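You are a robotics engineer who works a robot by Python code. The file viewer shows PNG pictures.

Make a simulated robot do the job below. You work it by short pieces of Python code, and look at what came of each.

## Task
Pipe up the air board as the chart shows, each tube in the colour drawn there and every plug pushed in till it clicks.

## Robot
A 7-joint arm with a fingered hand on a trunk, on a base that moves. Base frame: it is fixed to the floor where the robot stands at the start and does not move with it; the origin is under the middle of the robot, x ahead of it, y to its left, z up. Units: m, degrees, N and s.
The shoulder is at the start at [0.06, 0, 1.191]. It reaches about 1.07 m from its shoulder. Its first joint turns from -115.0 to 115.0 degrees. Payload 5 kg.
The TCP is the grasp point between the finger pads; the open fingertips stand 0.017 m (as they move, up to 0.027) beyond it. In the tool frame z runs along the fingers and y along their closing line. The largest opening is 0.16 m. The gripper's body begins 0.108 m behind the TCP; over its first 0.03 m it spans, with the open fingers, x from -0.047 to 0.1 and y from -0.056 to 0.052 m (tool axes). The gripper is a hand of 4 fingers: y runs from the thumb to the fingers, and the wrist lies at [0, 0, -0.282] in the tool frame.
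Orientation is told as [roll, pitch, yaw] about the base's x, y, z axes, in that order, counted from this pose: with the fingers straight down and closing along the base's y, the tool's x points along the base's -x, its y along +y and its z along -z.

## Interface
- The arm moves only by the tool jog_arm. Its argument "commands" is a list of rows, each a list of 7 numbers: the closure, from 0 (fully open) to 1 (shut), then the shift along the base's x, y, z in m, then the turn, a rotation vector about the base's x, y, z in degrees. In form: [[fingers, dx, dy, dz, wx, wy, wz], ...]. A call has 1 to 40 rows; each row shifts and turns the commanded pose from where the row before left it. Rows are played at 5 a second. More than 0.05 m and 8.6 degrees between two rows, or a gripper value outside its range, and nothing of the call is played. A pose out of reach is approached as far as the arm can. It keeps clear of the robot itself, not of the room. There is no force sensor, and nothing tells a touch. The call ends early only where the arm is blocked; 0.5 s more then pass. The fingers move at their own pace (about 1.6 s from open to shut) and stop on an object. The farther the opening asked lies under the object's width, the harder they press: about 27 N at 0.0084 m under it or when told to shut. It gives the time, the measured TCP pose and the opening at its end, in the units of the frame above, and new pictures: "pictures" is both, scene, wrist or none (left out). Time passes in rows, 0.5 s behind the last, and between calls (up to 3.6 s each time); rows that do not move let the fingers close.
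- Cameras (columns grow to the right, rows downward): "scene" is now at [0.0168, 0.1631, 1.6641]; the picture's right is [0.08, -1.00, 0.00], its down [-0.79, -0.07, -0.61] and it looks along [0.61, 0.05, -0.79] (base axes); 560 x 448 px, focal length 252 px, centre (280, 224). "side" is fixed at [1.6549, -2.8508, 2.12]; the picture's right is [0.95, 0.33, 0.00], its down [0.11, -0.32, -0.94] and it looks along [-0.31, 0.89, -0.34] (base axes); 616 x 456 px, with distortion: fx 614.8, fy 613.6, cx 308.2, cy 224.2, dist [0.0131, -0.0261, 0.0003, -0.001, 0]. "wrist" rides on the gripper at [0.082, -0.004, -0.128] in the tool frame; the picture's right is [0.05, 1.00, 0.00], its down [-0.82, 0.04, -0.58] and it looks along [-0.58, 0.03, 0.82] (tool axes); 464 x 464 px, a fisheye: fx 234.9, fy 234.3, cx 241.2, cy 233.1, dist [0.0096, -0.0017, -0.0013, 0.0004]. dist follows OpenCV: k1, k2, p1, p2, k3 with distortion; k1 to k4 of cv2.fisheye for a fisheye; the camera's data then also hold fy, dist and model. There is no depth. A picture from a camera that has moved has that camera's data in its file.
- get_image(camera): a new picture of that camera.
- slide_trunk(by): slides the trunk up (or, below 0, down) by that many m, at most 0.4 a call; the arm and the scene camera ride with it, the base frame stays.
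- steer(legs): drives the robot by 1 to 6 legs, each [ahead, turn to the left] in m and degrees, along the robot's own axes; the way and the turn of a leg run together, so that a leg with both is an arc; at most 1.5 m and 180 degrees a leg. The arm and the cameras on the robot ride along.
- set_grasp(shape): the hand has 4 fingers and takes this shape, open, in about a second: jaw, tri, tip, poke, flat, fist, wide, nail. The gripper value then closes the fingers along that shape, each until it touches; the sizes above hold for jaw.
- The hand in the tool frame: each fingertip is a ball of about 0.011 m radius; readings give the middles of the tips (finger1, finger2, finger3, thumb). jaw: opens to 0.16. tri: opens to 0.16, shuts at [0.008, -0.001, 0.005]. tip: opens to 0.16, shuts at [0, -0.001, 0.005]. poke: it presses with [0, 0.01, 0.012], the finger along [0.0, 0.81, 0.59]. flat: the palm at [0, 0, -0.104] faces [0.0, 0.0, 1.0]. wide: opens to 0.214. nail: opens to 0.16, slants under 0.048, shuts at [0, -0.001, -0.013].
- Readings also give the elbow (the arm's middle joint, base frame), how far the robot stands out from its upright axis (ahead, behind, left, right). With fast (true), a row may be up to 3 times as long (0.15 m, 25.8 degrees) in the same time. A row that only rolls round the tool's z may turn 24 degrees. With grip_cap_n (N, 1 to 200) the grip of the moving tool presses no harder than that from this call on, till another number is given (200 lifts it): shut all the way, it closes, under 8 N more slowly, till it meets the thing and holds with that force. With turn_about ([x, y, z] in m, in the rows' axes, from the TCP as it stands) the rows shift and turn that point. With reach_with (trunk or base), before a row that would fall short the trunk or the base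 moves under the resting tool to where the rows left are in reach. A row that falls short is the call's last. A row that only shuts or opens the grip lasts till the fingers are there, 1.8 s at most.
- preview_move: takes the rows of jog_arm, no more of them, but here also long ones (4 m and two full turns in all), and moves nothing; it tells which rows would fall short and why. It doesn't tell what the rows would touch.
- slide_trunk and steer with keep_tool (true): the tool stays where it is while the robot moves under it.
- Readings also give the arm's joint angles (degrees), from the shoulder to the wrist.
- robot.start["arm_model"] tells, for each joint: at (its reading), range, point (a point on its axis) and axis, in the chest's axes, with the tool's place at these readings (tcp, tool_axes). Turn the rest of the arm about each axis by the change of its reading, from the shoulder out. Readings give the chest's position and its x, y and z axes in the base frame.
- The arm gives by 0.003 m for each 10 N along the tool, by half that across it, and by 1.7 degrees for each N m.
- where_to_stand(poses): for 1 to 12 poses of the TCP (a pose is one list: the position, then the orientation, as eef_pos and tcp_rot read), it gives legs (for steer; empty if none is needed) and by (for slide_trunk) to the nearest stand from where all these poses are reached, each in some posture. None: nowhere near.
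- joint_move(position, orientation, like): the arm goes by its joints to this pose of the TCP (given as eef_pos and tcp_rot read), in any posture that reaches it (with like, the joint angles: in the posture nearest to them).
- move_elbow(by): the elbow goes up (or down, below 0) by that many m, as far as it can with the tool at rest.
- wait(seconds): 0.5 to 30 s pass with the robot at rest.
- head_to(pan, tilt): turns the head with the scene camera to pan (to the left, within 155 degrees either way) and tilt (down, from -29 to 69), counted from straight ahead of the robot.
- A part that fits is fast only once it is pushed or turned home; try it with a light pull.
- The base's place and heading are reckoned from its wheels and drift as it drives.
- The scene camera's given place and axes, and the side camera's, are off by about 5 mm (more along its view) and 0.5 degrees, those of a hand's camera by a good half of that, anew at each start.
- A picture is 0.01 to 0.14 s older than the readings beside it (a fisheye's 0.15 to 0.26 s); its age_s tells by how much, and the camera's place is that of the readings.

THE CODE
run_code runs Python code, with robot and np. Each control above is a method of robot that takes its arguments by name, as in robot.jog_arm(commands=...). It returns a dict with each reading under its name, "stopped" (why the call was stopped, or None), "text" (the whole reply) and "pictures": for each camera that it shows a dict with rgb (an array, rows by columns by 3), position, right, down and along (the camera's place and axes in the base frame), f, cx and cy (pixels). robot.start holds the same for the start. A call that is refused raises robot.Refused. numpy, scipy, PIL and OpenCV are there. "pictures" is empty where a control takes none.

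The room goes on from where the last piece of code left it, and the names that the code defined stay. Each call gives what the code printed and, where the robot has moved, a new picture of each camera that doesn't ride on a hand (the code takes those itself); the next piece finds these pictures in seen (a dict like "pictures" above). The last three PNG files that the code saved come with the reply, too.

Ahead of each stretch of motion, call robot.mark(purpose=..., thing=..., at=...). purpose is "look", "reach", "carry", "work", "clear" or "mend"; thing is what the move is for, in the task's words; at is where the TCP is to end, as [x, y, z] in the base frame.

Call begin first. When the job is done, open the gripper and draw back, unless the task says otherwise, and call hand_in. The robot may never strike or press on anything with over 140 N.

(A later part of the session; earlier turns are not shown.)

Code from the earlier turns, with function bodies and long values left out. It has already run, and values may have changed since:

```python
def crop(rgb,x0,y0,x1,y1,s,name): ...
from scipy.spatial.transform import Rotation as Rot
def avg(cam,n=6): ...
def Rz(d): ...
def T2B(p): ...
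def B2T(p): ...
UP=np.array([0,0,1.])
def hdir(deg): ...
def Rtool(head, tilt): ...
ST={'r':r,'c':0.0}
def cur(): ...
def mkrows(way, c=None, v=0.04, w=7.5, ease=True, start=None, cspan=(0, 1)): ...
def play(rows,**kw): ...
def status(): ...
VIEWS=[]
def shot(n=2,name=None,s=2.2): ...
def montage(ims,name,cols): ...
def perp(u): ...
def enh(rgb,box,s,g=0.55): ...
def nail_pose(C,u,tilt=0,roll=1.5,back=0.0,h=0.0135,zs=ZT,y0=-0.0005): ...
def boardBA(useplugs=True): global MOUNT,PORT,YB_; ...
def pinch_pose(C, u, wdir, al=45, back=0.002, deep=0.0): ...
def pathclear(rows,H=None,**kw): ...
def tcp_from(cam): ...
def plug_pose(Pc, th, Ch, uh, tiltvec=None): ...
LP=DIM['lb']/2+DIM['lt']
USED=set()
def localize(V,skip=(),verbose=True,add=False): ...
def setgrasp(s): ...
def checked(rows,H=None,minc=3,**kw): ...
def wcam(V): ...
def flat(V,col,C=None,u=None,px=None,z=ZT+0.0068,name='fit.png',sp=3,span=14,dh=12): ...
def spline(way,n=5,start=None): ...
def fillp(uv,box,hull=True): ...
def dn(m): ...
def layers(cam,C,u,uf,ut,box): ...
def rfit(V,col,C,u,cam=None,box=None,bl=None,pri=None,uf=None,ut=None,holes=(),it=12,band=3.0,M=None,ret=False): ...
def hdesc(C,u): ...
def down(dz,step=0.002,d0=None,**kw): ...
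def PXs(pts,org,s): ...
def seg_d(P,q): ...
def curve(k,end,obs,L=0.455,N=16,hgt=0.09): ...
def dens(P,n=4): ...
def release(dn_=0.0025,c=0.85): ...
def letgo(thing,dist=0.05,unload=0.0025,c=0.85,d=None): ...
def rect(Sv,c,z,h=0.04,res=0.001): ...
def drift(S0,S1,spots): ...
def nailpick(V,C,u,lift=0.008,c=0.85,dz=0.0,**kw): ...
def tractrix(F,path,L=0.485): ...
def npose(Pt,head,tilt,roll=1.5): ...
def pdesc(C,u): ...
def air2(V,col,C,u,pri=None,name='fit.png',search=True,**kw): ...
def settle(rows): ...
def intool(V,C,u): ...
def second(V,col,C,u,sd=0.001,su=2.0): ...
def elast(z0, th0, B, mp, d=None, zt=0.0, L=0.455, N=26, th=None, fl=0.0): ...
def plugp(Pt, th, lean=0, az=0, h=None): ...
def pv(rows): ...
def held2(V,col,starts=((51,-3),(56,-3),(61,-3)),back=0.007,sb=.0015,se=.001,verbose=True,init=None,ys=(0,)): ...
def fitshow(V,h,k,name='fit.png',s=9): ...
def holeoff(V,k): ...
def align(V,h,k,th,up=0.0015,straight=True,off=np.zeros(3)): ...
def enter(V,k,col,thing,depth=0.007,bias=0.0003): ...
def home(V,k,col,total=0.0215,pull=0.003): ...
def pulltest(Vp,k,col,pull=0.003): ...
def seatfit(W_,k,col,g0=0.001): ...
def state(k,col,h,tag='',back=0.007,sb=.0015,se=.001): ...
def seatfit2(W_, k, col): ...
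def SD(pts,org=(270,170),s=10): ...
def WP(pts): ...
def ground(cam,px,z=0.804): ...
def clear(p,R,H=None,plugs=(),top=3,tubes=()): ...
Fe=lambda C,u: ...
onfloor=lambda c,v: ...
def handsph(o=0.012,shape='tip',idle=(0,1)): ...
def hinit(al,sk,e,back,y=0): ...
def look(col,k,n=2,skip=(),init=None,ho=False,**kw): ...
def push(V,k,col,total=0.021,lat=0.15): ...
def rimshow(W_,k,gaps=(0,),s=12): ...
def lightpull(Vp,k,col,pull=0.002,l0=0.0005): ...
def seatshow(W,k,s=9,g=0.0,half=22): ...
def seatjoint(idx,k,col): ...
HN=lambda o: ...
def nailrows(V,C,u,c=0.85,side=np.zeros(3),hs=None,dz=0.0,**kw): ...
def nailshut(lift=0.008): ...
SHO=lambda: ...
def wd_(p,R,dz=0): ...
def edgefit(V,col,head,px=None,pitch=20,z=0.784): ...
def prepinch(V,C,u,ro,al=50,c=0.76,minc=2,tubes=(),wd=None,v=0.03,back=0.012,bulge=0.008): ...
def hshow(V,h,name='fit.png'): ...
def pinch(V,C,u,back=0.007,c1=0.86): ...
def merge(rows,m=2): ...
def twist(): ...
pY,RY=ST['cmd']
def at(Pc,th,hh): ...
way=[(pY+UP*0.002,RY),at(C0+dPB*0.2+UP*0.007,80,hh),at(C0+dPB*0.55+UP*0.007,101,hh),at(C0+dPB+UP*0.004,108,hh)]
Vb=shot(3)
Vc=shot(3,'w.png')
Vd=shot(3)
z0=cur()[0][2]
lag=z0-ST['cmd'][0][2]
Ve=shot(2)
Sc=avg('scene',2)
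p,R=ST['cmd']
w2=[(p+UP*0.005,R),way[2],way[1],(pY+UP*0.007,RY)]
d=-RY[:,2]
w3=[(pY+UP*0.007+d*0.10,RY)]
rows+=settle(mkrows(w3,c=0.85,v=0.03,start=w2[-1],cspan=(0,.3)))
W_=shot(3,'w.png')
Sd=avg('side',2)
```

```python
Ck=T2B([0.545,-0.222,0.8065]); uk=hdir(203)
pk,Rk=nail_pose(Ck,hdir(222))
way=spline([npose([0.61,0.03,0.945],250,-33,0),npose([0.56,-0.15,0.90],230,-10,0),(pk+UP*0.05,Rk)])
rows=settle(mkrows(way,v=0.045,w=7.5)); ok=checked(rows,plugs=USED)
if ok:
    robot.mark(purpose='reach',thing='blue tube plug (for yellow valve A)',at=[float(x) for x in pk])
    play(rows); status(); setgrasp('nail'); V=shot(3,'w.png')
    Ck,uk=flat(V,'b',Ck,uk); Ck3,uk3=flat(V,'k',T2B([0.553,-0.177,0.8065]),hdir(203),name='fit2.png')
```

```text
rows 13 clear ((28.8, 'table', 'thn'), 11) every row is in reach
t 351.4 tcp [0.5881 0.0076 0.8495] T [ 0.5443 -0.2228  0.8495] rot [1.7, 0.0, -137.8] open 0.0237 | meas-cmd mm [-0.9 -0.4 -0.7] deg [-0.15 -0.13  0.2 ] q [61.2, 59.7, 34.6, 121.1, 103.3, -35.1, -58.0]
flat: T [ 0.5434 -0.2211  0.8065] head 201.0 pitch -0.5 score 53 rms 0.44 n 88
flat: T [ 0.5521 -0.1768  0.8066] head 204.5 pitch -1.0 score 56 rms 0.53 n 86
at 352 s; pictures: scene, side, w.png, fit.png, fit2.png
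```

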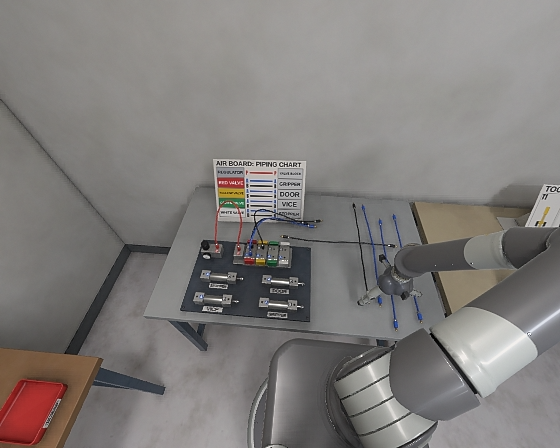

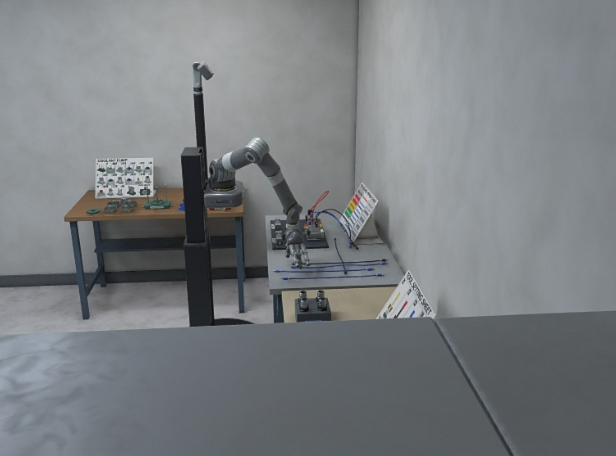

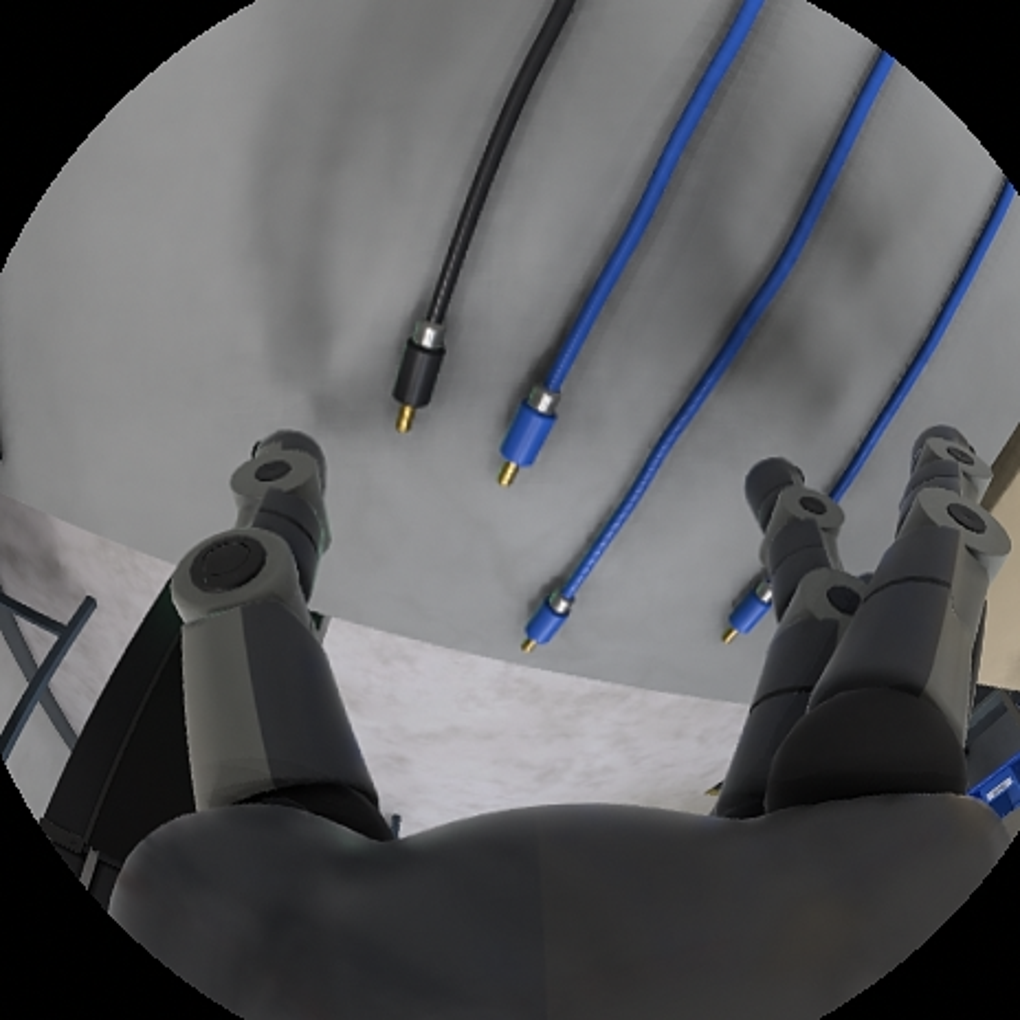

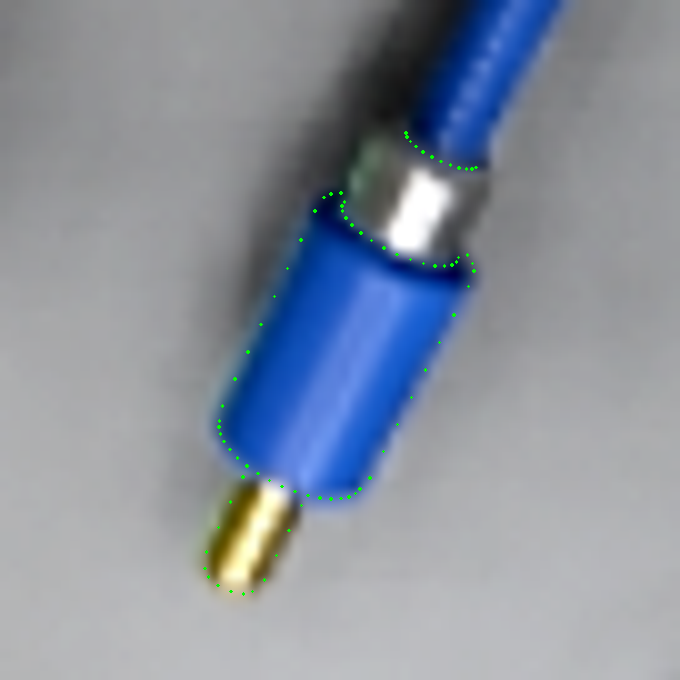

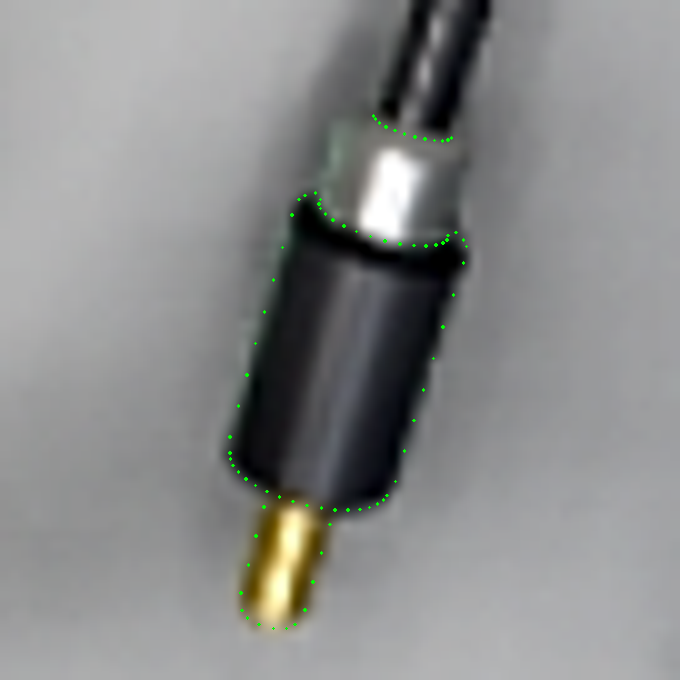

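```python
def plugobs(C,u):
    e1,e2=perp(u); P=[C+u*s for s in np.linspace(0.011,LP-.003,4)]
    for s in np.linspace(-0.008,0.008,5): P+=[C+u*s+0.0038*(np.cos(t)*e1+np.sin(t)*e2) for t in np.arange(8)*np.pi/4]
    P+=[C-u*0.0155+0.002*(np.cos(t)*e1+np.sin(t)*e2) for t in np.arange(8)*np.pi/4]+[C-u*s for s in np.arange(.02,.06,.006)]
    return np.array(P)
cam=wcam(V)
TB=[('k3',plugobs(Ck3,uk3)),('b3',ground(cam,WP([(570,595),(640,470),(720,360),(800,240),(880,60)]),0.803)),('b4',ground(cam,WP([(835,497),(900,390),(1010,190)]),0.803))]
for hd_ in (215,220,225,230):
    for fw in (0,0.003):
        p,R=nail_pose(Ck+uk*fw,hdir(hd_)); print(hd_,fw,[x for x in clear(p,R,HN(0.027),tubes=TB,top=4) if x[1]!='table'])
```

```text
215 0 [(-5.5, 'k3', 'th0'), (3.3, 'b3', 'f20'), (15.0, 'b4', 'f1n')]
215 0.003 [(-5.6, 'k3', 'th0'), (3.1, 'b3', 'f20'), (15.5, 'b4', 'f10')]
220 0 [(-5.4, 'k3', 'th0'), (3.8, 'b3', 'f20'), (11.9, 'b4', 'f30')]
220 0.003 [(-5.1, 'k3', 'th0'), (3.8, 'b3', 'f20'), (13.8, 'b4', 'f30')]
225 0 [(-4.6, 'k3', 'th0'), (4.3, 'b3', 'f21'), (8.2, 'b4', 'f30')]
225 0.003 [(-3.4, 'k3', 'th0'), (4.2, 'b3', 'f21'), (9.0, 'b4', 'f30')]
230 0 [(-2.6, 'k3', 'th0'), (5.0, 'b3', 'f21'), (9.1, 'b4', 'f30')]
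230 0.003 [(-1.2, 'k3', 'thk1'), (4.8, 'b3', 'f2k1'), (9.4, 'b4', 'f30')]
at 352 s; pictures: none, as the robot has not moved
```

```python
rows=nailrows(V,Ck+uk*0.0025+T2B([0,-0.001,0]),hdir(226),c=0.845,side=T2B([0,-0.002,0])); print(pv(rows),len(rows))
play(rows); status(); nailshut(0.016); V=shot(2,'w.png')
```

```text
every row is in reach 10
t 354.8 tcp [0.5867 0.0048 0.8009] T [ 0.5419 -0.2248  0.8009] rot [0.5, 0.0, -134.3] open 0.0124 | meas-cmd mm [ 0.  -0.2  0.7] deg [ 0.68  0.45 -0.1 ] q [60.3, 66.2, 32.0, 117.3, 98.2, -33.9, -59.8]
shut 0.0071
t 361.2 tcp [0.5872 0.0045 0.8153] T [ 0.5423 -0.2253  0.8153] rot [1.6, -0.1, -134.3] open 0.0013 | meas-cmd mm [ 0.5 -0.5 -0.9] deg [-0.16 -0.27 -0.1 ] q [59.9, 63.9, 32.2, 118.9, 97.6, -34.0, -58.1]
at 362 s; pictures: scene, side, w.png
```

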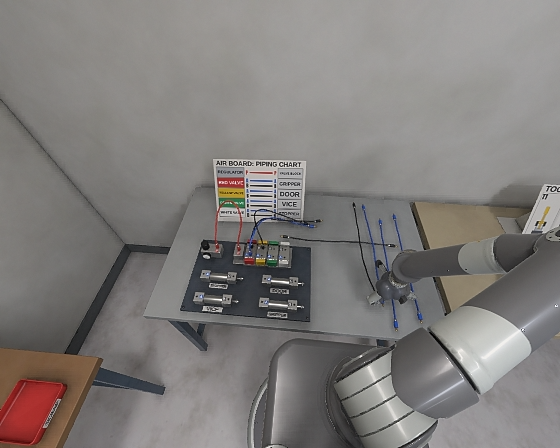

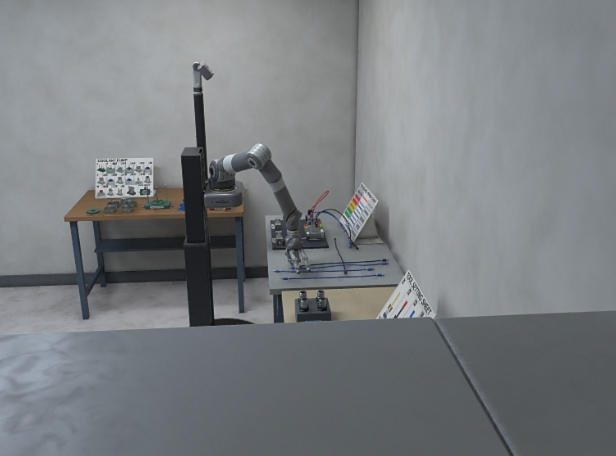

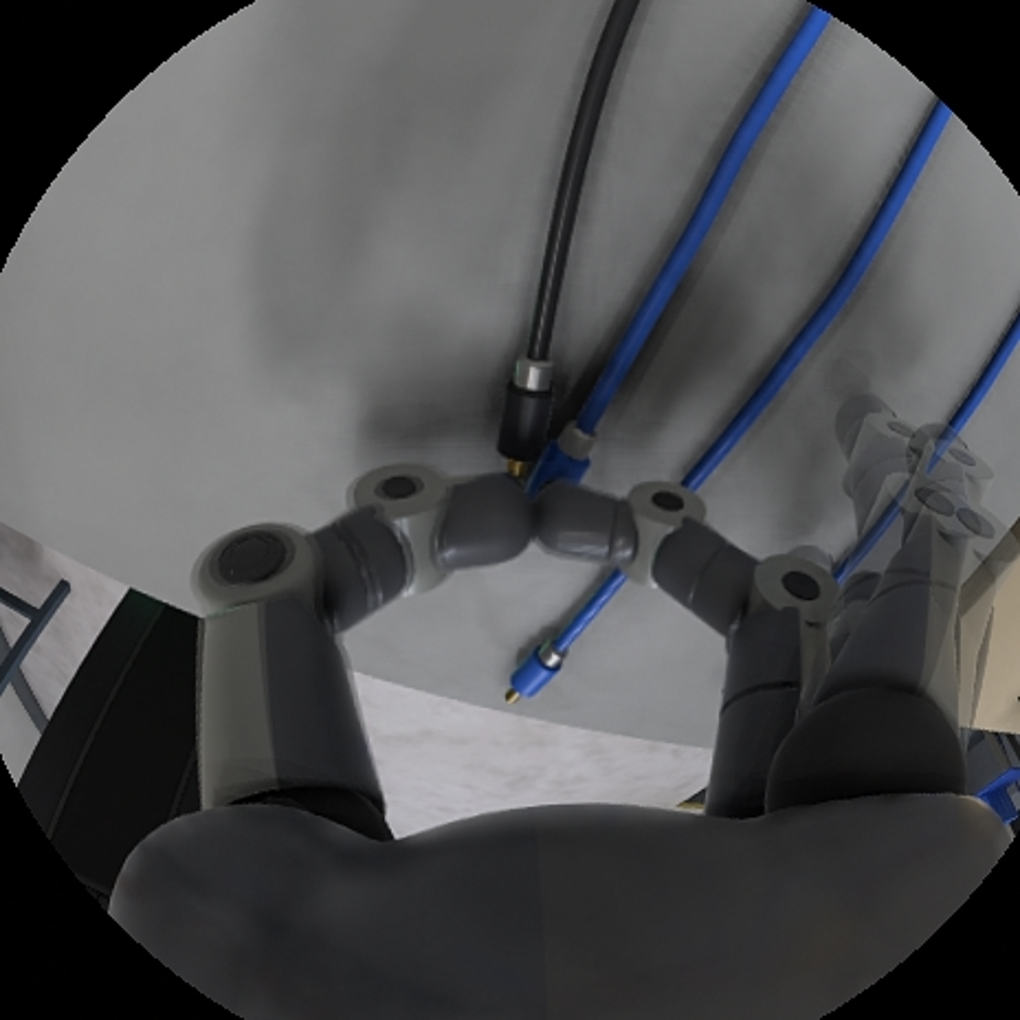

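```python
V=shot(2); cam=wcam(V)
Pk3=ground(cam,WP([(540,355),(560,230),(590,110),(625,10)]),0.8035); Pb2=ground(cam,WP([(590,425),(660,300),(730,160),(815,20)]),0.8035); Pb3=ground(cam,WP([(560,645),(690,485),(830,310),(940,110)]),0.8035)
for P_ in (Pk3,Pb2,Pb3): print(np.round(B2T(P_[::4])[:,:2],3).tolist())
for W in VIEWS[-12:]+[VIEWS[51],VIEWS[65]]: print(W['open'],np.round(W['tips'][[1,3]]*1e3).tolist())
```

```text
[[0.576, -0.209], [0.593, -0.203], [0.61, -0.198], [0.627, -0.194], [0.643, -0.19], [0.658, -0.188], [0.674, -0.185]]
[[0.563, -0.232], [0.584, -0.232], [0.606, -0.231], [0.628, -0.23], [0.651, -0.228], [0.678, -0.229], [0.706, -0.229]]
[[0.47, -0.27], [0.514, -0.272], [0.559, -0.273], [0.595, -0.276], [0.632, -0.28], [0.673, -0.279], [0.714, -0.278]]
0.0055 [[-0.0, 12.0, 6.0], [-0.0, -14.0, 4.0]]
0.0058 [[-0.0, 12.0, 6.0], [-0.0, -15.0, 3.0]]
0.0055 [[-0.0, 12.0, 6.0], [-0.0, -15.0, 3.0]]
0.0178 [[-1.0, 19.0, 6.0], [0.0, -21.0, 4.0]]
0.0095 [[0.0, 13.0, 6.0], [0.0, -16.0, 3.0]]
0.01 [[0.0, 13.0, 4.0], [0.0, -16.0, 3.0]]
0.01 [[0.0, 13.0, 4.0], [0.0, -16.0, 3.0]]
0.0093 [[-0.0, 12.0, 5.0], [0.0, -16.0, 3.0]]
0.0236 [[0.0, 22.0, 6.0], [-0.0, -25.0, 4.0]]
0.1599 [[-0.0, 89.0, 7.0], [-0.0, -89.0, 5.0]]
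0.0013 [[0.0, 8.0, -14.0], [-0.0, -12.0, -15.0]]
0.0013 [[0.0, 8.0, -14.0], [-0.0, -12.0, -15.0]]
0.0391 [[0.0, 28.0, 6.0], [-0.0, -32.0, 4.0]]
0.051 [[-0.0, 31.0, 7.0], [-0.0, -44.0, 4.0]]
at 362 s; pictures: none, as the robot has not moved
```

```python
def tp(Pt,head,roll=1.5,tilt=0): return T2B(Pt),Rot.from_rotvec(hdir(head)*np.radians(roll)).as_matrix()@Rtool(head,tilt)
p,R=ST['cmd']
robot.mark(purpose='mend',thing='black tube, pushed back away from the blue plug',at=[float(x) for x in T2B([0.60,-0.208,0.8265])])
rows=[[1,0,0,0.025,0,0,0]]
ST['cmd']=(p+UP*.025,R); rows+=mkrows([tp([0.603,-0.2545,0.848],203,8)],c=0.66,v=0.025,w=7,cspan=(0,.4)); ST['c']=0.66
s0=tp([0.603,-0.2545,0.848],203,8); w1=[tp([0.603,-0.2545,0.8265],203,8)]; rows+=mkrows(w1,v=0.012,start=s0)
w2=[tp([0.60,-0.208,0.8265],203,8)]; rows+=mkrows(w2,v=0.014,start=w1[0])
w3=[tp([0.598,-0.211,0.845],203,7)]; rows+=mkrows(w3,v=0.02,start=w2[0])
w4=[tp([0.548,-0.232,0.84],203,1.5)]; rows+=settle(mkrows(w4,c=0.84,v=0.02,start=w3[0],cspan=(0,.5)))
ST['cmd']=(p,R); ST['c']=1; print(len(rows),pv(rows))
play(rows,grip_cap_n=200); status(); V=shot(3,'w.png')
```

```text
19 every row is in reach
t 366.0 tcp [ 0.595  -0.0003  0.8399] T [ 0.5476 -0.2328  0.8399] rot [1.7, 0.1, -156.9] open 0.0238 | meas-cmd mm [-0.1 -0.9 -0.1] deg [-0.14 -0.17  0.1 ] q [59.2, 60.1, 32.0, 119.0, 105.5, -33.2, -42.2]
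at 366 s; pictures: scene, side, w.png
```

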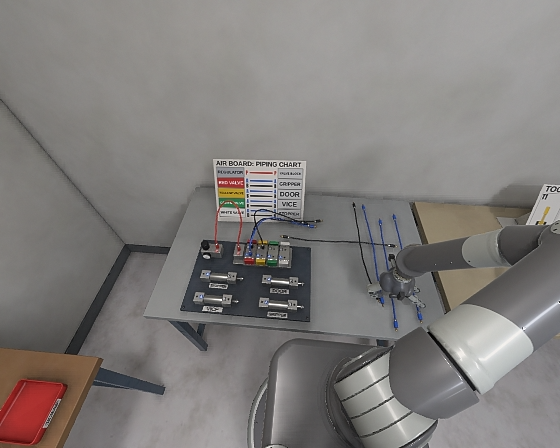

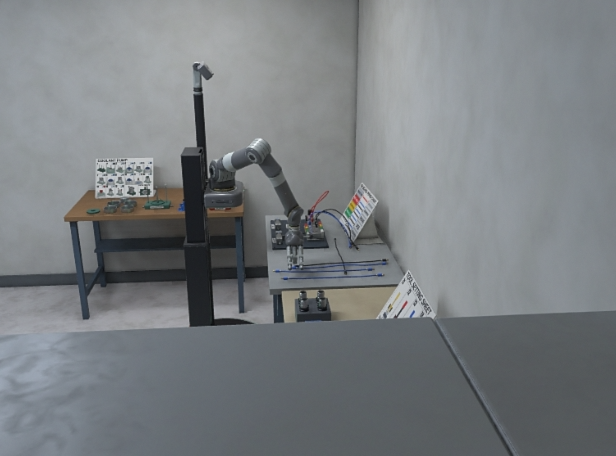

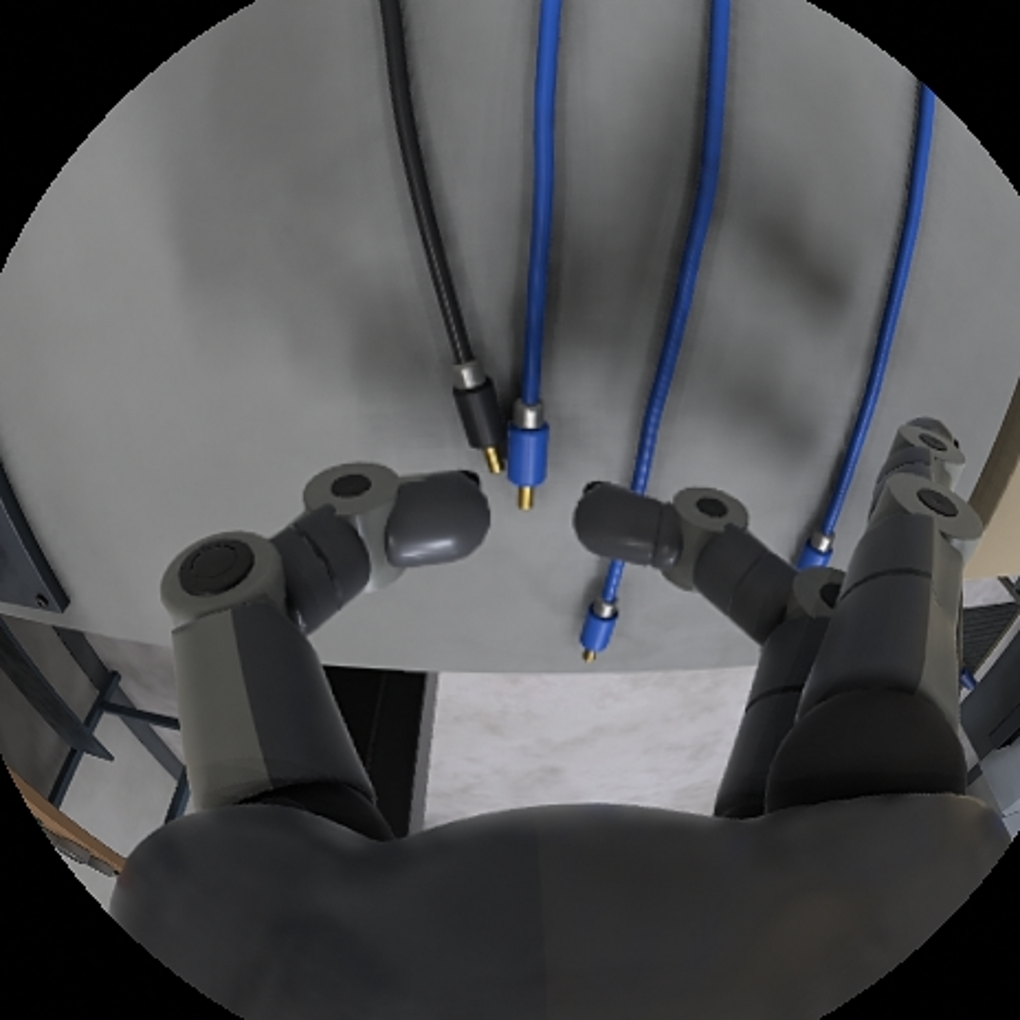

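```python
Ck3,uk3=flat(V,'k',px=[(496,472),(463,364)],name='fit2.png'); Ck,uk=flat(V,'b',px=[(526,508),(530,402)])
def scan(k,used,hh=None,ths=range(-60,101,10),o=0.007):
    hh=hh or hinit(52,-3,0,7.5); out=[]
    for th in ths:
        pe,Re=plug_pose(PORT[k]+UP*0.0109,th,*hh); c=[x for x in clear(pe,Re,handsph(o),plugs=set(used)-{k},top=6) if x[2] not in('thn','f2n')][0]; out.append('%d:%.0f %s/%s'%(th,*c))
    print(k,' | '.join(out))
scan('YA',USED); scan('YA',USED|{'GB'}); scan('GB',USED); scan('GB',USED|{'YA'}); scan('GA',USED|{'YA','GB'}); scan('WB',USED|{'YA','GB','GA'}); scan('WA',USED|{'YA','GB','GA','WB'})
```

```text
flat: T [ 0.558  -0.2131  0.8066] head 218.9 pitch -1.7 score 53 rms 0.53 n 86
flat: T [ 0.5435 -0.2298  0.8067] head 203.7 pitch -0.9 score 51 rms 0.44 n 87
YA -60:-3 doAh/f30 | -50:-6 plug RA/th1 | -40:-12 plug RA/th1 | -30:-11 plug RA/th1 | -20:-4 plug RA/th1 | -10:-10 fcaps/f30 | 0:-13 valves/f30 | 10:-13 valves/f30 | 20:-13 valves/f30 | 30:-13 valves/f30 | 40:-13 valves/f30 | 50:-17 rcaps/f30 | 60:-15 rcaps/f30 | 70:-13 rcaps/f3k1 | 80:-4 rcaps/f31 | 90:-3 plug YB/f20 | 100:-8 plug YB/f21
YA -60:-3 doAh/f30 | -50:-6 plug RA/th1 | -40:-12 plug RA/th1 | -30:-11 plug RA/th1 | -20:-4 plug RA/th1 | -10:-10 fcaps/f30 | 0:-13 valves/f30 | 10:-13 valves/f30 | 20:-13 valves/f30 | 30:-13 valves/f30 | 40:-13 valves/f30 | 50:-17 rcaps/f30 | 60:-15 rcaps/f30 | 70:-13 rcaps/f3k1 | 80:-12 plug GB/f22 | 90:-6 plug GB/f22 | 100:-8 plug YB/f21
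GB -60:-1 plug RB/th2 | -50:-6 plug YB/th1 | -40:-12 plug YB/th1 | -30:-11 plug YB/th1 | -20:-4 plug YB/th1 | -10:-0 valves/f3k1 | 0:6 plug YB/th0 | 10:10 plug YB/th0 | 20:14 plug YB/th0 | 30:20 fcaps/thk1 | 40:19 fcaps/thk1 | 50:18 fcaps/thk1 | 60:18 fcaps/thk1 | 70:-2 rcaps/f20 | 80:-3 rcaps/f20 | 90:-3 rcaps/f20 | 100:-2 rcaps/f20
GB -60:-1 plug RB/th2 | -50:-6 plug YB/th1 | -40:-12 plug YB/th1 | -30:-11 plug YB/th1 | -20:-4 plug YB/th1 | -10:-8 plug YA/th1 | 0:-15 plug YA/th1 | 10:-6 plug YA/th1 | 20:3 plug YA/th1 | 30:12 plug YA/th1 | 40:18 plug YA/th1 | 50:18 fcaps/thk1 | 60:18 fcaps/thk1 | 70:-2 rcaps/f20 | 80:-3 rcaps/f20 | 90:-3 rcaps/f20 | 100:-2 rcaps/f20
GA -60:-1 plug RA/th2 | -50:-6 plug YA/th1 | -40:-12 plug YA/th1 | -30:-11 plug YA/th1 | -20:-4 plug YA/th1 | -10:2 plug YA/th1 | 0:6 plug YA/th0 | 10:8 fcaps/th0 | 20:7 fcaps/th0 | 30:6 fcaps/th0 | 40:5 fcaps/th0 | 50:-5 rcaps/f30 | 60:-14 rcaps/f30 | 70:-12 rcaps/f3k1 | 80:-4 rcaps/f31 | 90:-3 plug GB/f20 | 100:-8 plug GB/f21
WB -60:-1 plug YB/th2 | -50:-6 plug GB/th1 | -40:-12 plug GB/th1 | -30:-11 plug GB/th1 | -20:-4 plug GB/th1 | -10:-8 plug GA/th1 | 0:-15 plug GA/th1 | 10:-6 plug GA/th1 | 20:3 plug GA/th1 | 30:12 plug GA/th1 | 40:18 plug GA/th1 | 50:19 fcaps/thk1 | 60:19 fcaps/thk1 | 70:-3 rcaps/f20 | 80:-3 rcaps/f20 | 90:-3 rcaps/f20 | 100:-2 rcaps/f20
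WA -60:-3 doBh/f30 | -50:-6 plug GA/th1 | -40:-12 plug GA/th1 | -30:-11 plug GA/th1 | -20:-4 plug GA/th1 | -10:2 plug GA/th1 | 0:6 plug GA/th0 | 10:8 fcaps/th0 | 20:7 fcaps/th0 | 30:6 fcaps/th0 | 40:5 fcaps/th0 | 50:5 fcaps/th0 | 60:7 plug WB/f20 | 70:4 plug WB/f20 | 80:0 plug WB/f20 | 90:-3 plug WB/f20 | 100:-8 plug WB/f21
at 366 s; pictures: fit2.png, fit.png
```

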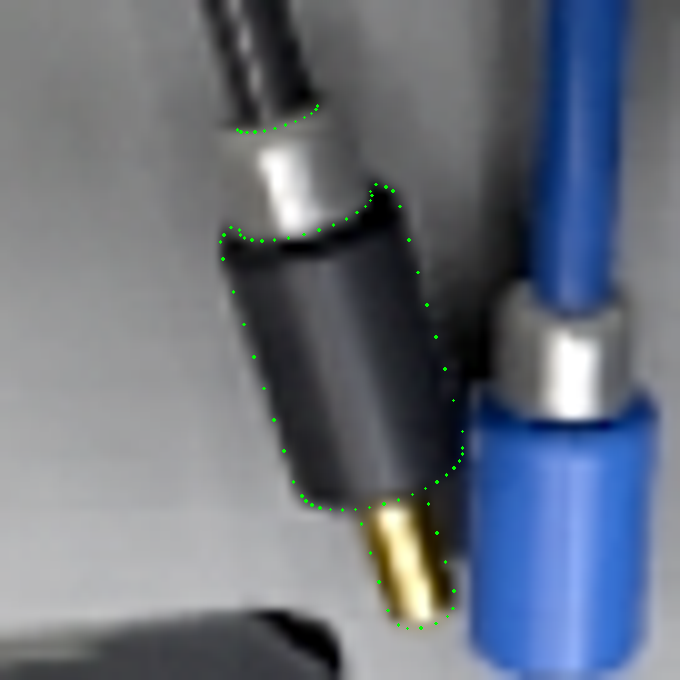

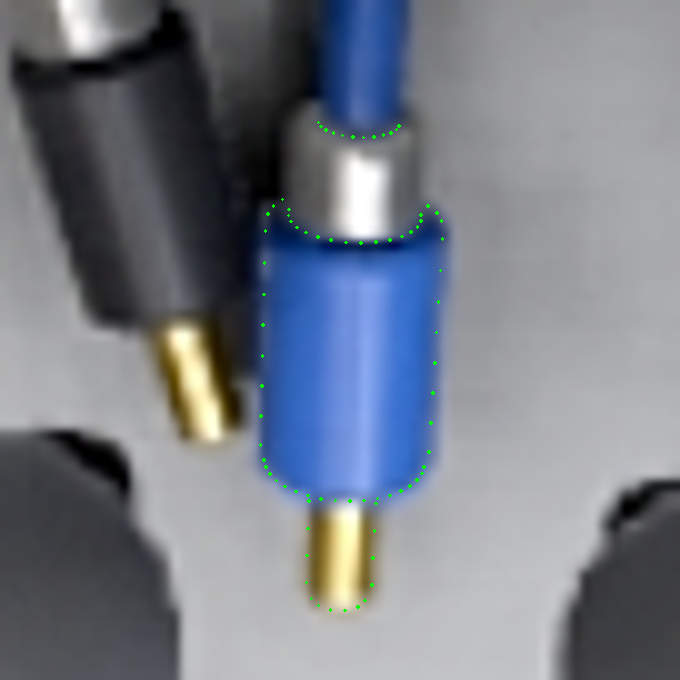

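```python
for al,sk in ((48,-3),(53,-3),(58,-3),(50,-6),(55,-6),(50,-9)):
    print(al,sk,end=' '); scan('YA',USED|{'GB'},hinit(al,sk,0,15.3),ths=(-24,-20,-17,-14,-10,0,10,20,30,40),o=0.005)
for al,sk in ((50,-3),(55,-3)):
    print(al,sk,end=' '); scan('GB',USED,hinit(al,sk,0,7.5),ths=(0,10,20,30,40,50)); 
    for th in (0,10,20,30,40,50):
        pe,Re=plug_pose(PORT['GB']+UP*0.0109,th,*hinit(al,sk,0,7.5)); print('   ',th,[np.round(B2T(pe+Re@x)*1e3,1).tolist() for x in ([0,.0148,.005],[-.005,.0165,.0195],[.005,.0165,.0195])])
```

```text
48 -3 YA -24:-7 plug RA/th1 | -20:-4 plug RA/th1 | -17:-2 plug RA/th1 | -14:0 plug RA/th1 | -10:-3 fcaps/f30 | 0:-4 valves/f30 | 10:-4 valves/f30 | 20:-4 valves/f30 | 30:-4 valves/f30 | 40:-7 rcaps/f30
53 -3 YA -24:-6 plug RA/th1 | -20:-3 plug RA/th1 | -17:-1 plug RA/th1 | -14:-2 fcaps/f30 | -10:-5 fcaps/f30 | 0:-6 valves/f30 | 10:-6 valves/f30 | 20:-6 valves/f30 | 30:-6 valves/f30 | 40:-8 rcaps/f3n
58 -3 YA -24:-6 plug RA/th1 | -20:-2 plug RA/th1 | -17:-0 plug RA/th1 | -14:-4 fcaps/f30 | -10:-7 fcaps/f30 | 0:-7 valves/f30 | 10:-7 valves/f30 | 20:-7 valves/f30 | 30:-7 valves/f30 | 40:-9 rcaps/f30
50 -6 YA -24:-6 plug RA/th1 | -20:-3 plug RA/th1 | -17:-0 plug RA/th1 | -14:2 fcaps/f30 | -10:1 fcaps/f30 | 0:0 valves/f30 | 10:0 valves/f30 | 20:0 valves/f30 | 30:0 valves/f30 | 40:-9 rcaps/f30
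55 -6 YA -24:-5 plug RA/th1 | -20:-2 plug RA/th1 | -17:0 plug RA/th1 | -14:-0 fcaps/f30 | -10:-1 fcaps/f30 | 0:-1 valves/f30 | 10:-1 valves/f30 | 20:-1 valves/f30 | 30:-1 valves/f30 | 40:-11 rcaps/f30
50 -9 YA -24:-4 plug RA/th1 | -20:-1 plug RA/th1 | -17:1 plug RA/th1 | -14:3 plug RA/thk1 | -10:5 plug RA/thk1 | 0:6 valves/f30 | 10:6 valves/f30 | 20:6 valves/f30 | 30:2 rcaps/f30 | 40:-4 rcaps/f30
50 -3 GB 0:6 plug YB/th0 | 10:10 plug YB/th0 | 20:14 plug YB/th0 | 30:21 fcaps/thk1 | 40:20 fcaps/thk1 | 50:19 fcaps/thk1
    0 [[711.1, 203.2, 875.8], [719.1, 201.1, 862.8], [725.5, 201.8, 870.4]]
    10 [[713.8, 203.6, 875.8], [722.0, 203.0, 862.8], [728.2, 204.8, 870.4]]
    20 [[716.3, 204.6, 875.8], [724.5, 205.4, 862.8], [730.3, 208.2, 870.4]]
    30 [[718.6, 205.9, 875.8], [726.5, 208.2, 862.8], [731.7, 211.9, 870.4]]
    40 [[720.6, 207.7, 875.8], [728.0, 211.2, 862.8], [732.5, 215.9, 870.4]]
    50 [[722.3, 209.7, 875.8], [729.0, 214.5, 862.8], [732.6, 219.9, 870.4]]
55 -3 GB 0:6 plug YB/th0 | 10:10 plug YB/th0 | 20:14 plug YB/th0 | 30:19 fcaps/thk1 | 40:18 fcaps/thk1 | 50:17 fcaps/thk1
    0 [[711.1, 203.2, 875.9], [720.2, 201.1, 863.6], [725.9, 201.8, 871.8]]
    10 [[713.7, 203.6, 875.9], [723.0, 203.2, 863.6], [728.5, 204.8, 871.8]]
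    20 [[716.2, 204.5, 875.9], [725.4, 205.8, 863.6], [730.6, 208.3, 871.8]]
    30 [[718.5, 205.9, 875.9], [727.4, 208.7, 863.6], [732.0, 212.1, 871.8]]
    40 [[720.6, 207.6, 875.9], [728.8, 211.9, 863.6], [732.8, 216.1, 871.8]]
    50 [[722.3, 209.7, 875.9], [729.7, 215.3, 863.6], [732.9, 220.1, 871.8]]
at 366 s; pictures: none, as the robot has not moved
```

```python
TB=[('b2',plugobs(Ck,uk))]
for bk in (0.012,0.0155):
    p,R=nail_pose(Ck3,hdir(222),roll=5,back=bk); print(bk,clear(p+UP*.0025,R,HN(0.018),tubes=TB,top=3))
rows=nailrows(V,Ck3,hdir(222),c=0.865,roll=5,back=0.0155,dz=0.0025,hs=0.02); print(pv(rows),len(rows))
robot.mark(purpose='reach',thing='black tube plug (for green valve B)',at=[float(x) for x in nail_pose(Ck3,hdir(222),roll=5,back=.0155)[0]])
play(rows); status(); nailshut(0.008); V=shot(2,'w.png')
```

```text
0.012 [(-3.6, 'b2', 'f20'), (2.1, 'table', 'th0'), (150.5, 'bench', 'f3n')]
0.0155 [(-3.2, 'b2', 'f20'), (2.1, 'table', 'th0'), (151.6, 'bench', 'f3n')]
every row is in reach 6
t 367.7 tcp [0.6102 0.0319 0.8032] T [ 0.5742 -0.2091  0.8032] rot [5.2, -0.3, -138.0] open 0.0212 | meas-cmd mm [0.3 0.3 0.4] deg [-0.31 -0.13  0.12] q [52.4, 65.7, 30.4, 116.0, 93.6, -35.5, -44.7]
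shut 0.0047
t 370.3 tcp [0.6109 0.0315 0.8084] T [ 0.5746 -0.2097  0.8084] rot [5.2, -0.3, -138.0] open 0.0035 | meas-cmd mm [ 1.  -0.1 -2.4] deg [-0.31 -0.13  0.12] q [52.5, 64.7, 30.7, 116.6, 94.7, -35.5, -45.4]
at 370 s; pictures: scene, side, w.png
```

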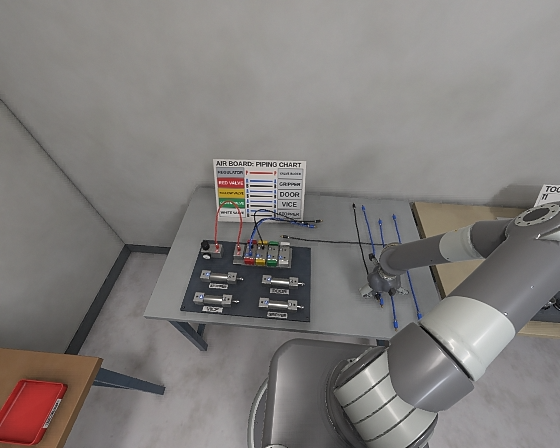

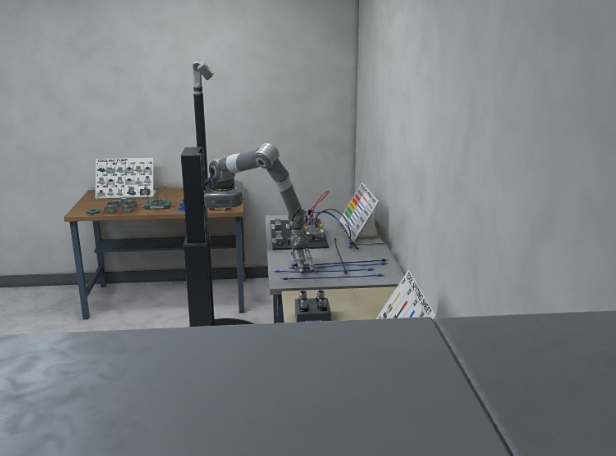

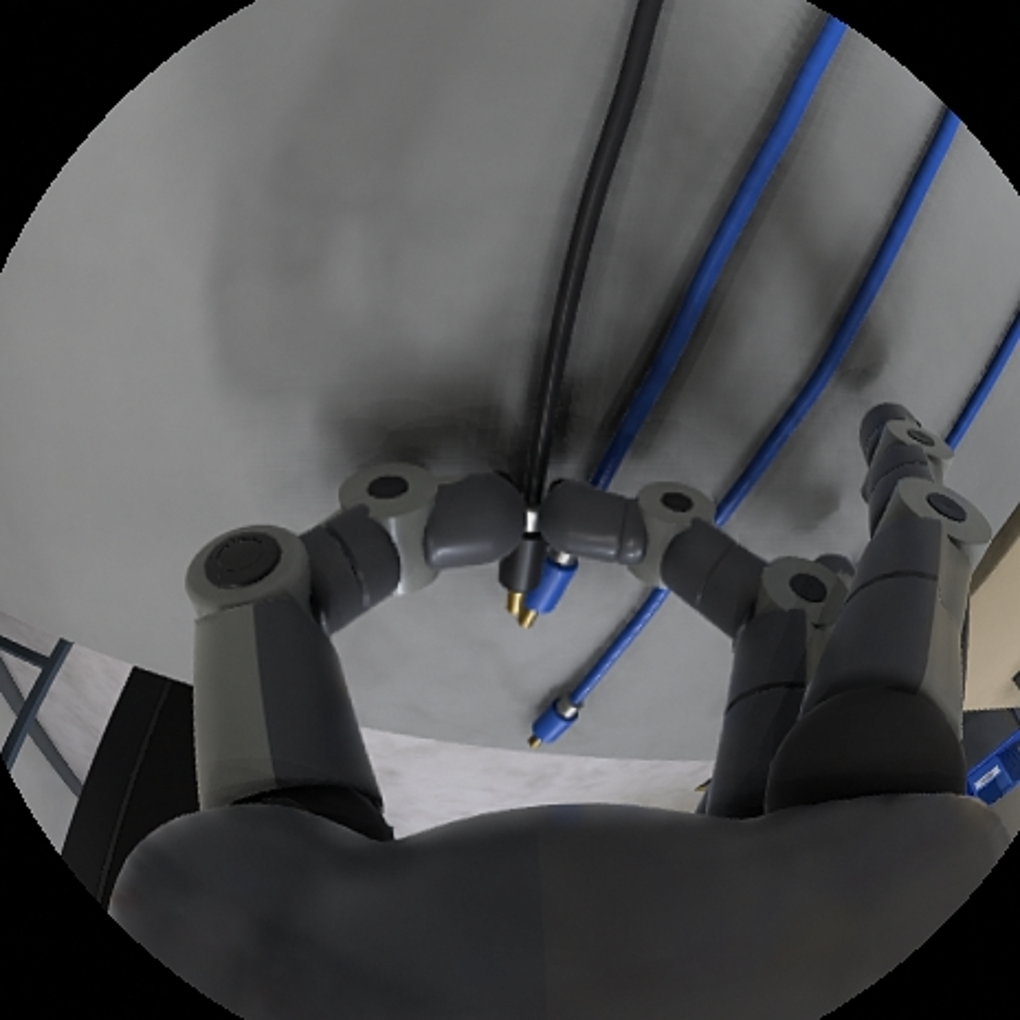

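```python
def toedge(way,thing,b,head=201,roll=1.5,a=0.357,z=0.8005,v=0.028):
    pe,Re=npose([a,b,z],head,0,roll); rows=settle(mkrows(spline(way+[(pe,Re)]),v=v,w=6)); t=pv(rows); print(pathclear(rows[1:],H=handsph(0.008,'nail',idle=(1,))),t,len(rows))
    if not t.startswith('every'): return
    robot.mark(purpose='carry',thing=thing+' to the table edge for a new grip',at=[float(x) for x in pe])
    play(rows); status(); V=shot(1,'w0.png')
    if ST['r']['opening']>0.0022:
        robot.mark(purpose='reach',thing=thing,at=[float(x) for x in pe])
        setgrasp('tip'); V=shot(3,'w.png')
    return V
V=toedge([npose([0.555,-0.195,0.83],215,0,5),npose([0.47,-0.18,0.833],205,0,4),npose([0.395,-0.172,0.82],200,0,4)],'black tube plug (for green valve B)',-0.17,head=198,roll=3.5,a=0.3725,z=0.802)
```

```text
((-12.2, 'table', 'f10'), 8) every row is in reach 11
t 372.9 tcp [ 0.4111 -0.0134  0.802 ] T [ 0.3732 -0.173   0.802 ] rot [3.7, 0.1, -161.7] open 0.0036 | meas-cmd mm [ 1.4 -1.2 -0.1] deg [-0.16 -0.16  0.3 ] q [71.2, 67.9, 27.6, 142.5, 57.1, -47.4, 8.5]
at 374 s; pictures: scene, side, w0.png, w.png
```

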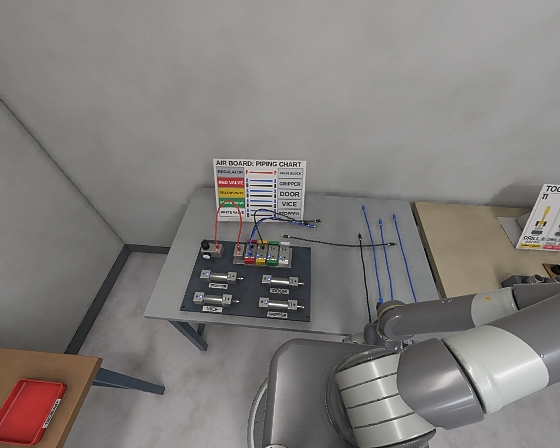

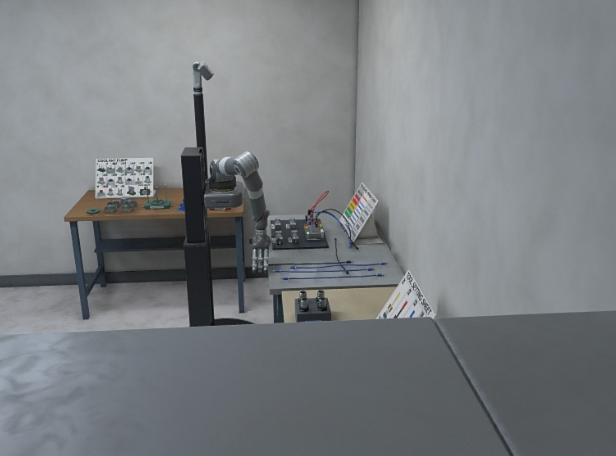

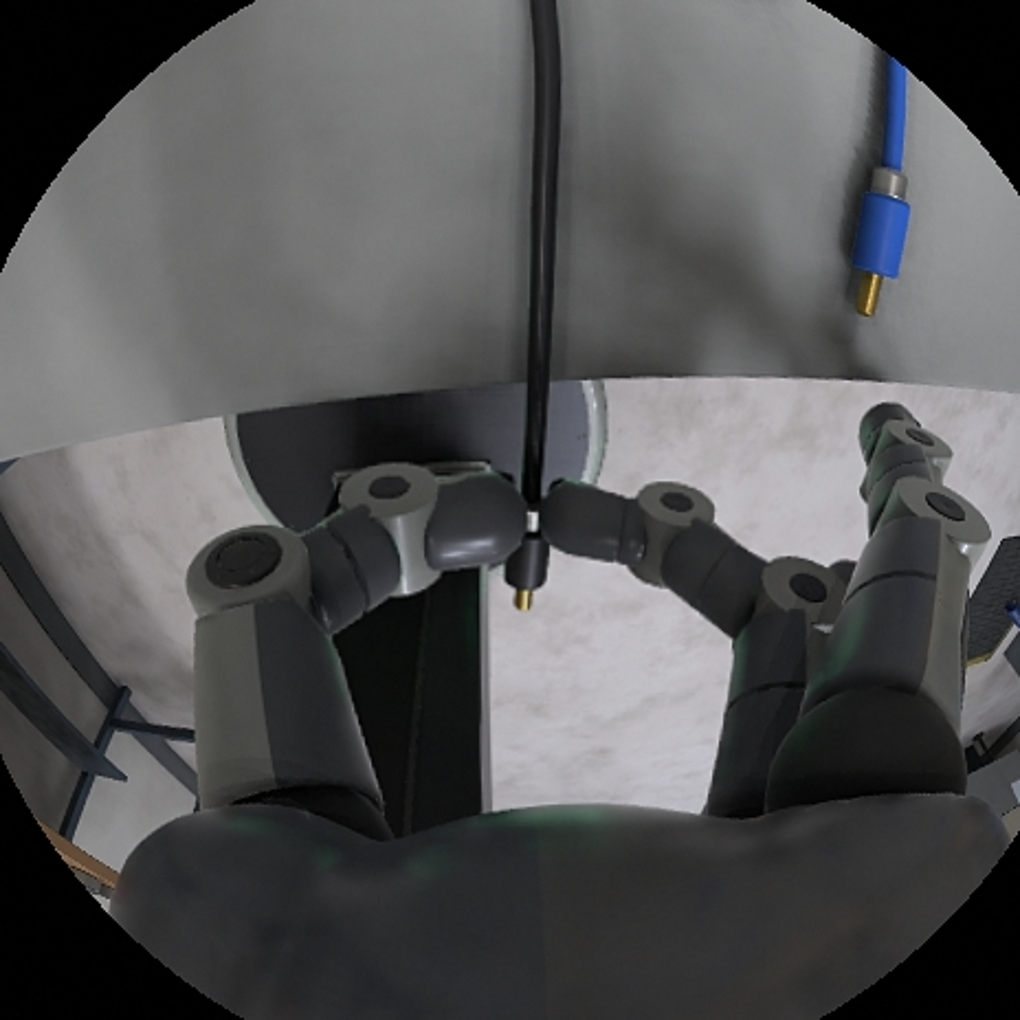

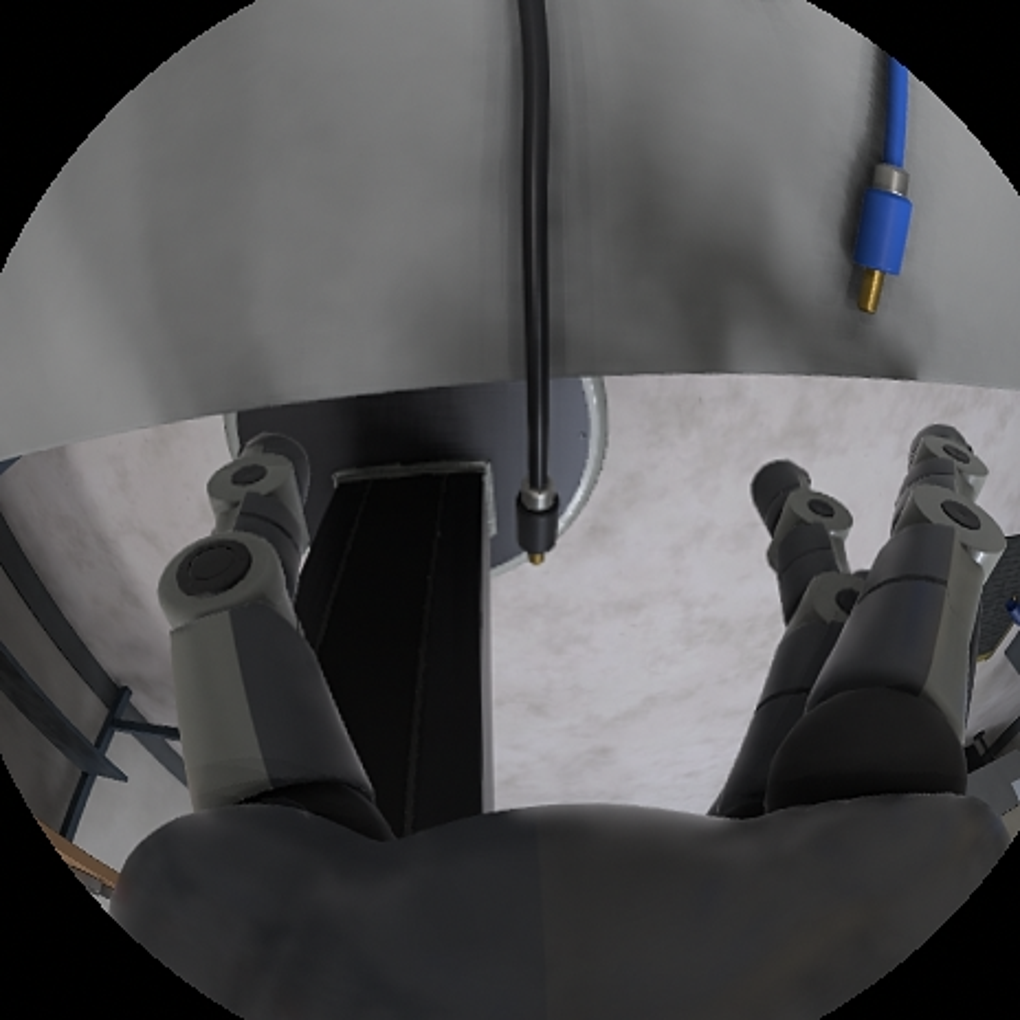

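```python
C,u=edgefit(V,'k',201,(538,528),pitch=17,z=0.789)
cam=wcam(V); Cb3,ub3=flat(V,'b',px=[(868,312),(893,167)],name=None); TB=[('b3',plugobs(Cb3,ub3))]
def bestroll(C,u,al,back,tubes,need=6):
    for ro in range(0,40,2):
        wd=Rot.from_rotvec(u*np.radians(ro)).apply(UP); p,R=pinch_pose(C,u,wd,al,back); c=clear(p,R,handsph(0.04),tubes=tubes,plugs=USED)
        if c[0][0]>need: print('roll',ro,c); return ro
ro=bestroll(C,u,49,0.007,TB)
V1=prepinch(V,C,u,ro,al=49,tubes=TB,back=0.007)
if V1 is not None: C1,u1=second(V1,'k',C,u)
```

```text
air: T [ 0.3541 -0.1717  0.7911] head 201.9 pitch 16.0 score 65 rms 0.47 n 95 [1.1 0.6 1.5 0.3 0.7]
air2: T [ 0.3547 -0.1717  0.7918] head 202.2 pitch 16.5 cost 1364 n 931 dist 0.1704
flat: T [ 0.4547 -0.2678  0.8069] head 193.4 pitch -5.2 score 46 rms 0.45 n 77
roll 12 [(6.9, 'table', 'f1k1'), (24.1, 'b3', 'f1k1'), (146.4, 'plate', 'th2')]
at pinch [(6.9, 'table', 'f1k1'), (24.1, 'b3', 'f1k1'), (146.4, 'plate', 'th2')]
rows 8 clear ((1.2, 'table', 'f10'), 0) every row is in reach
at 374 s; pictures: scene, side, fit.png
```

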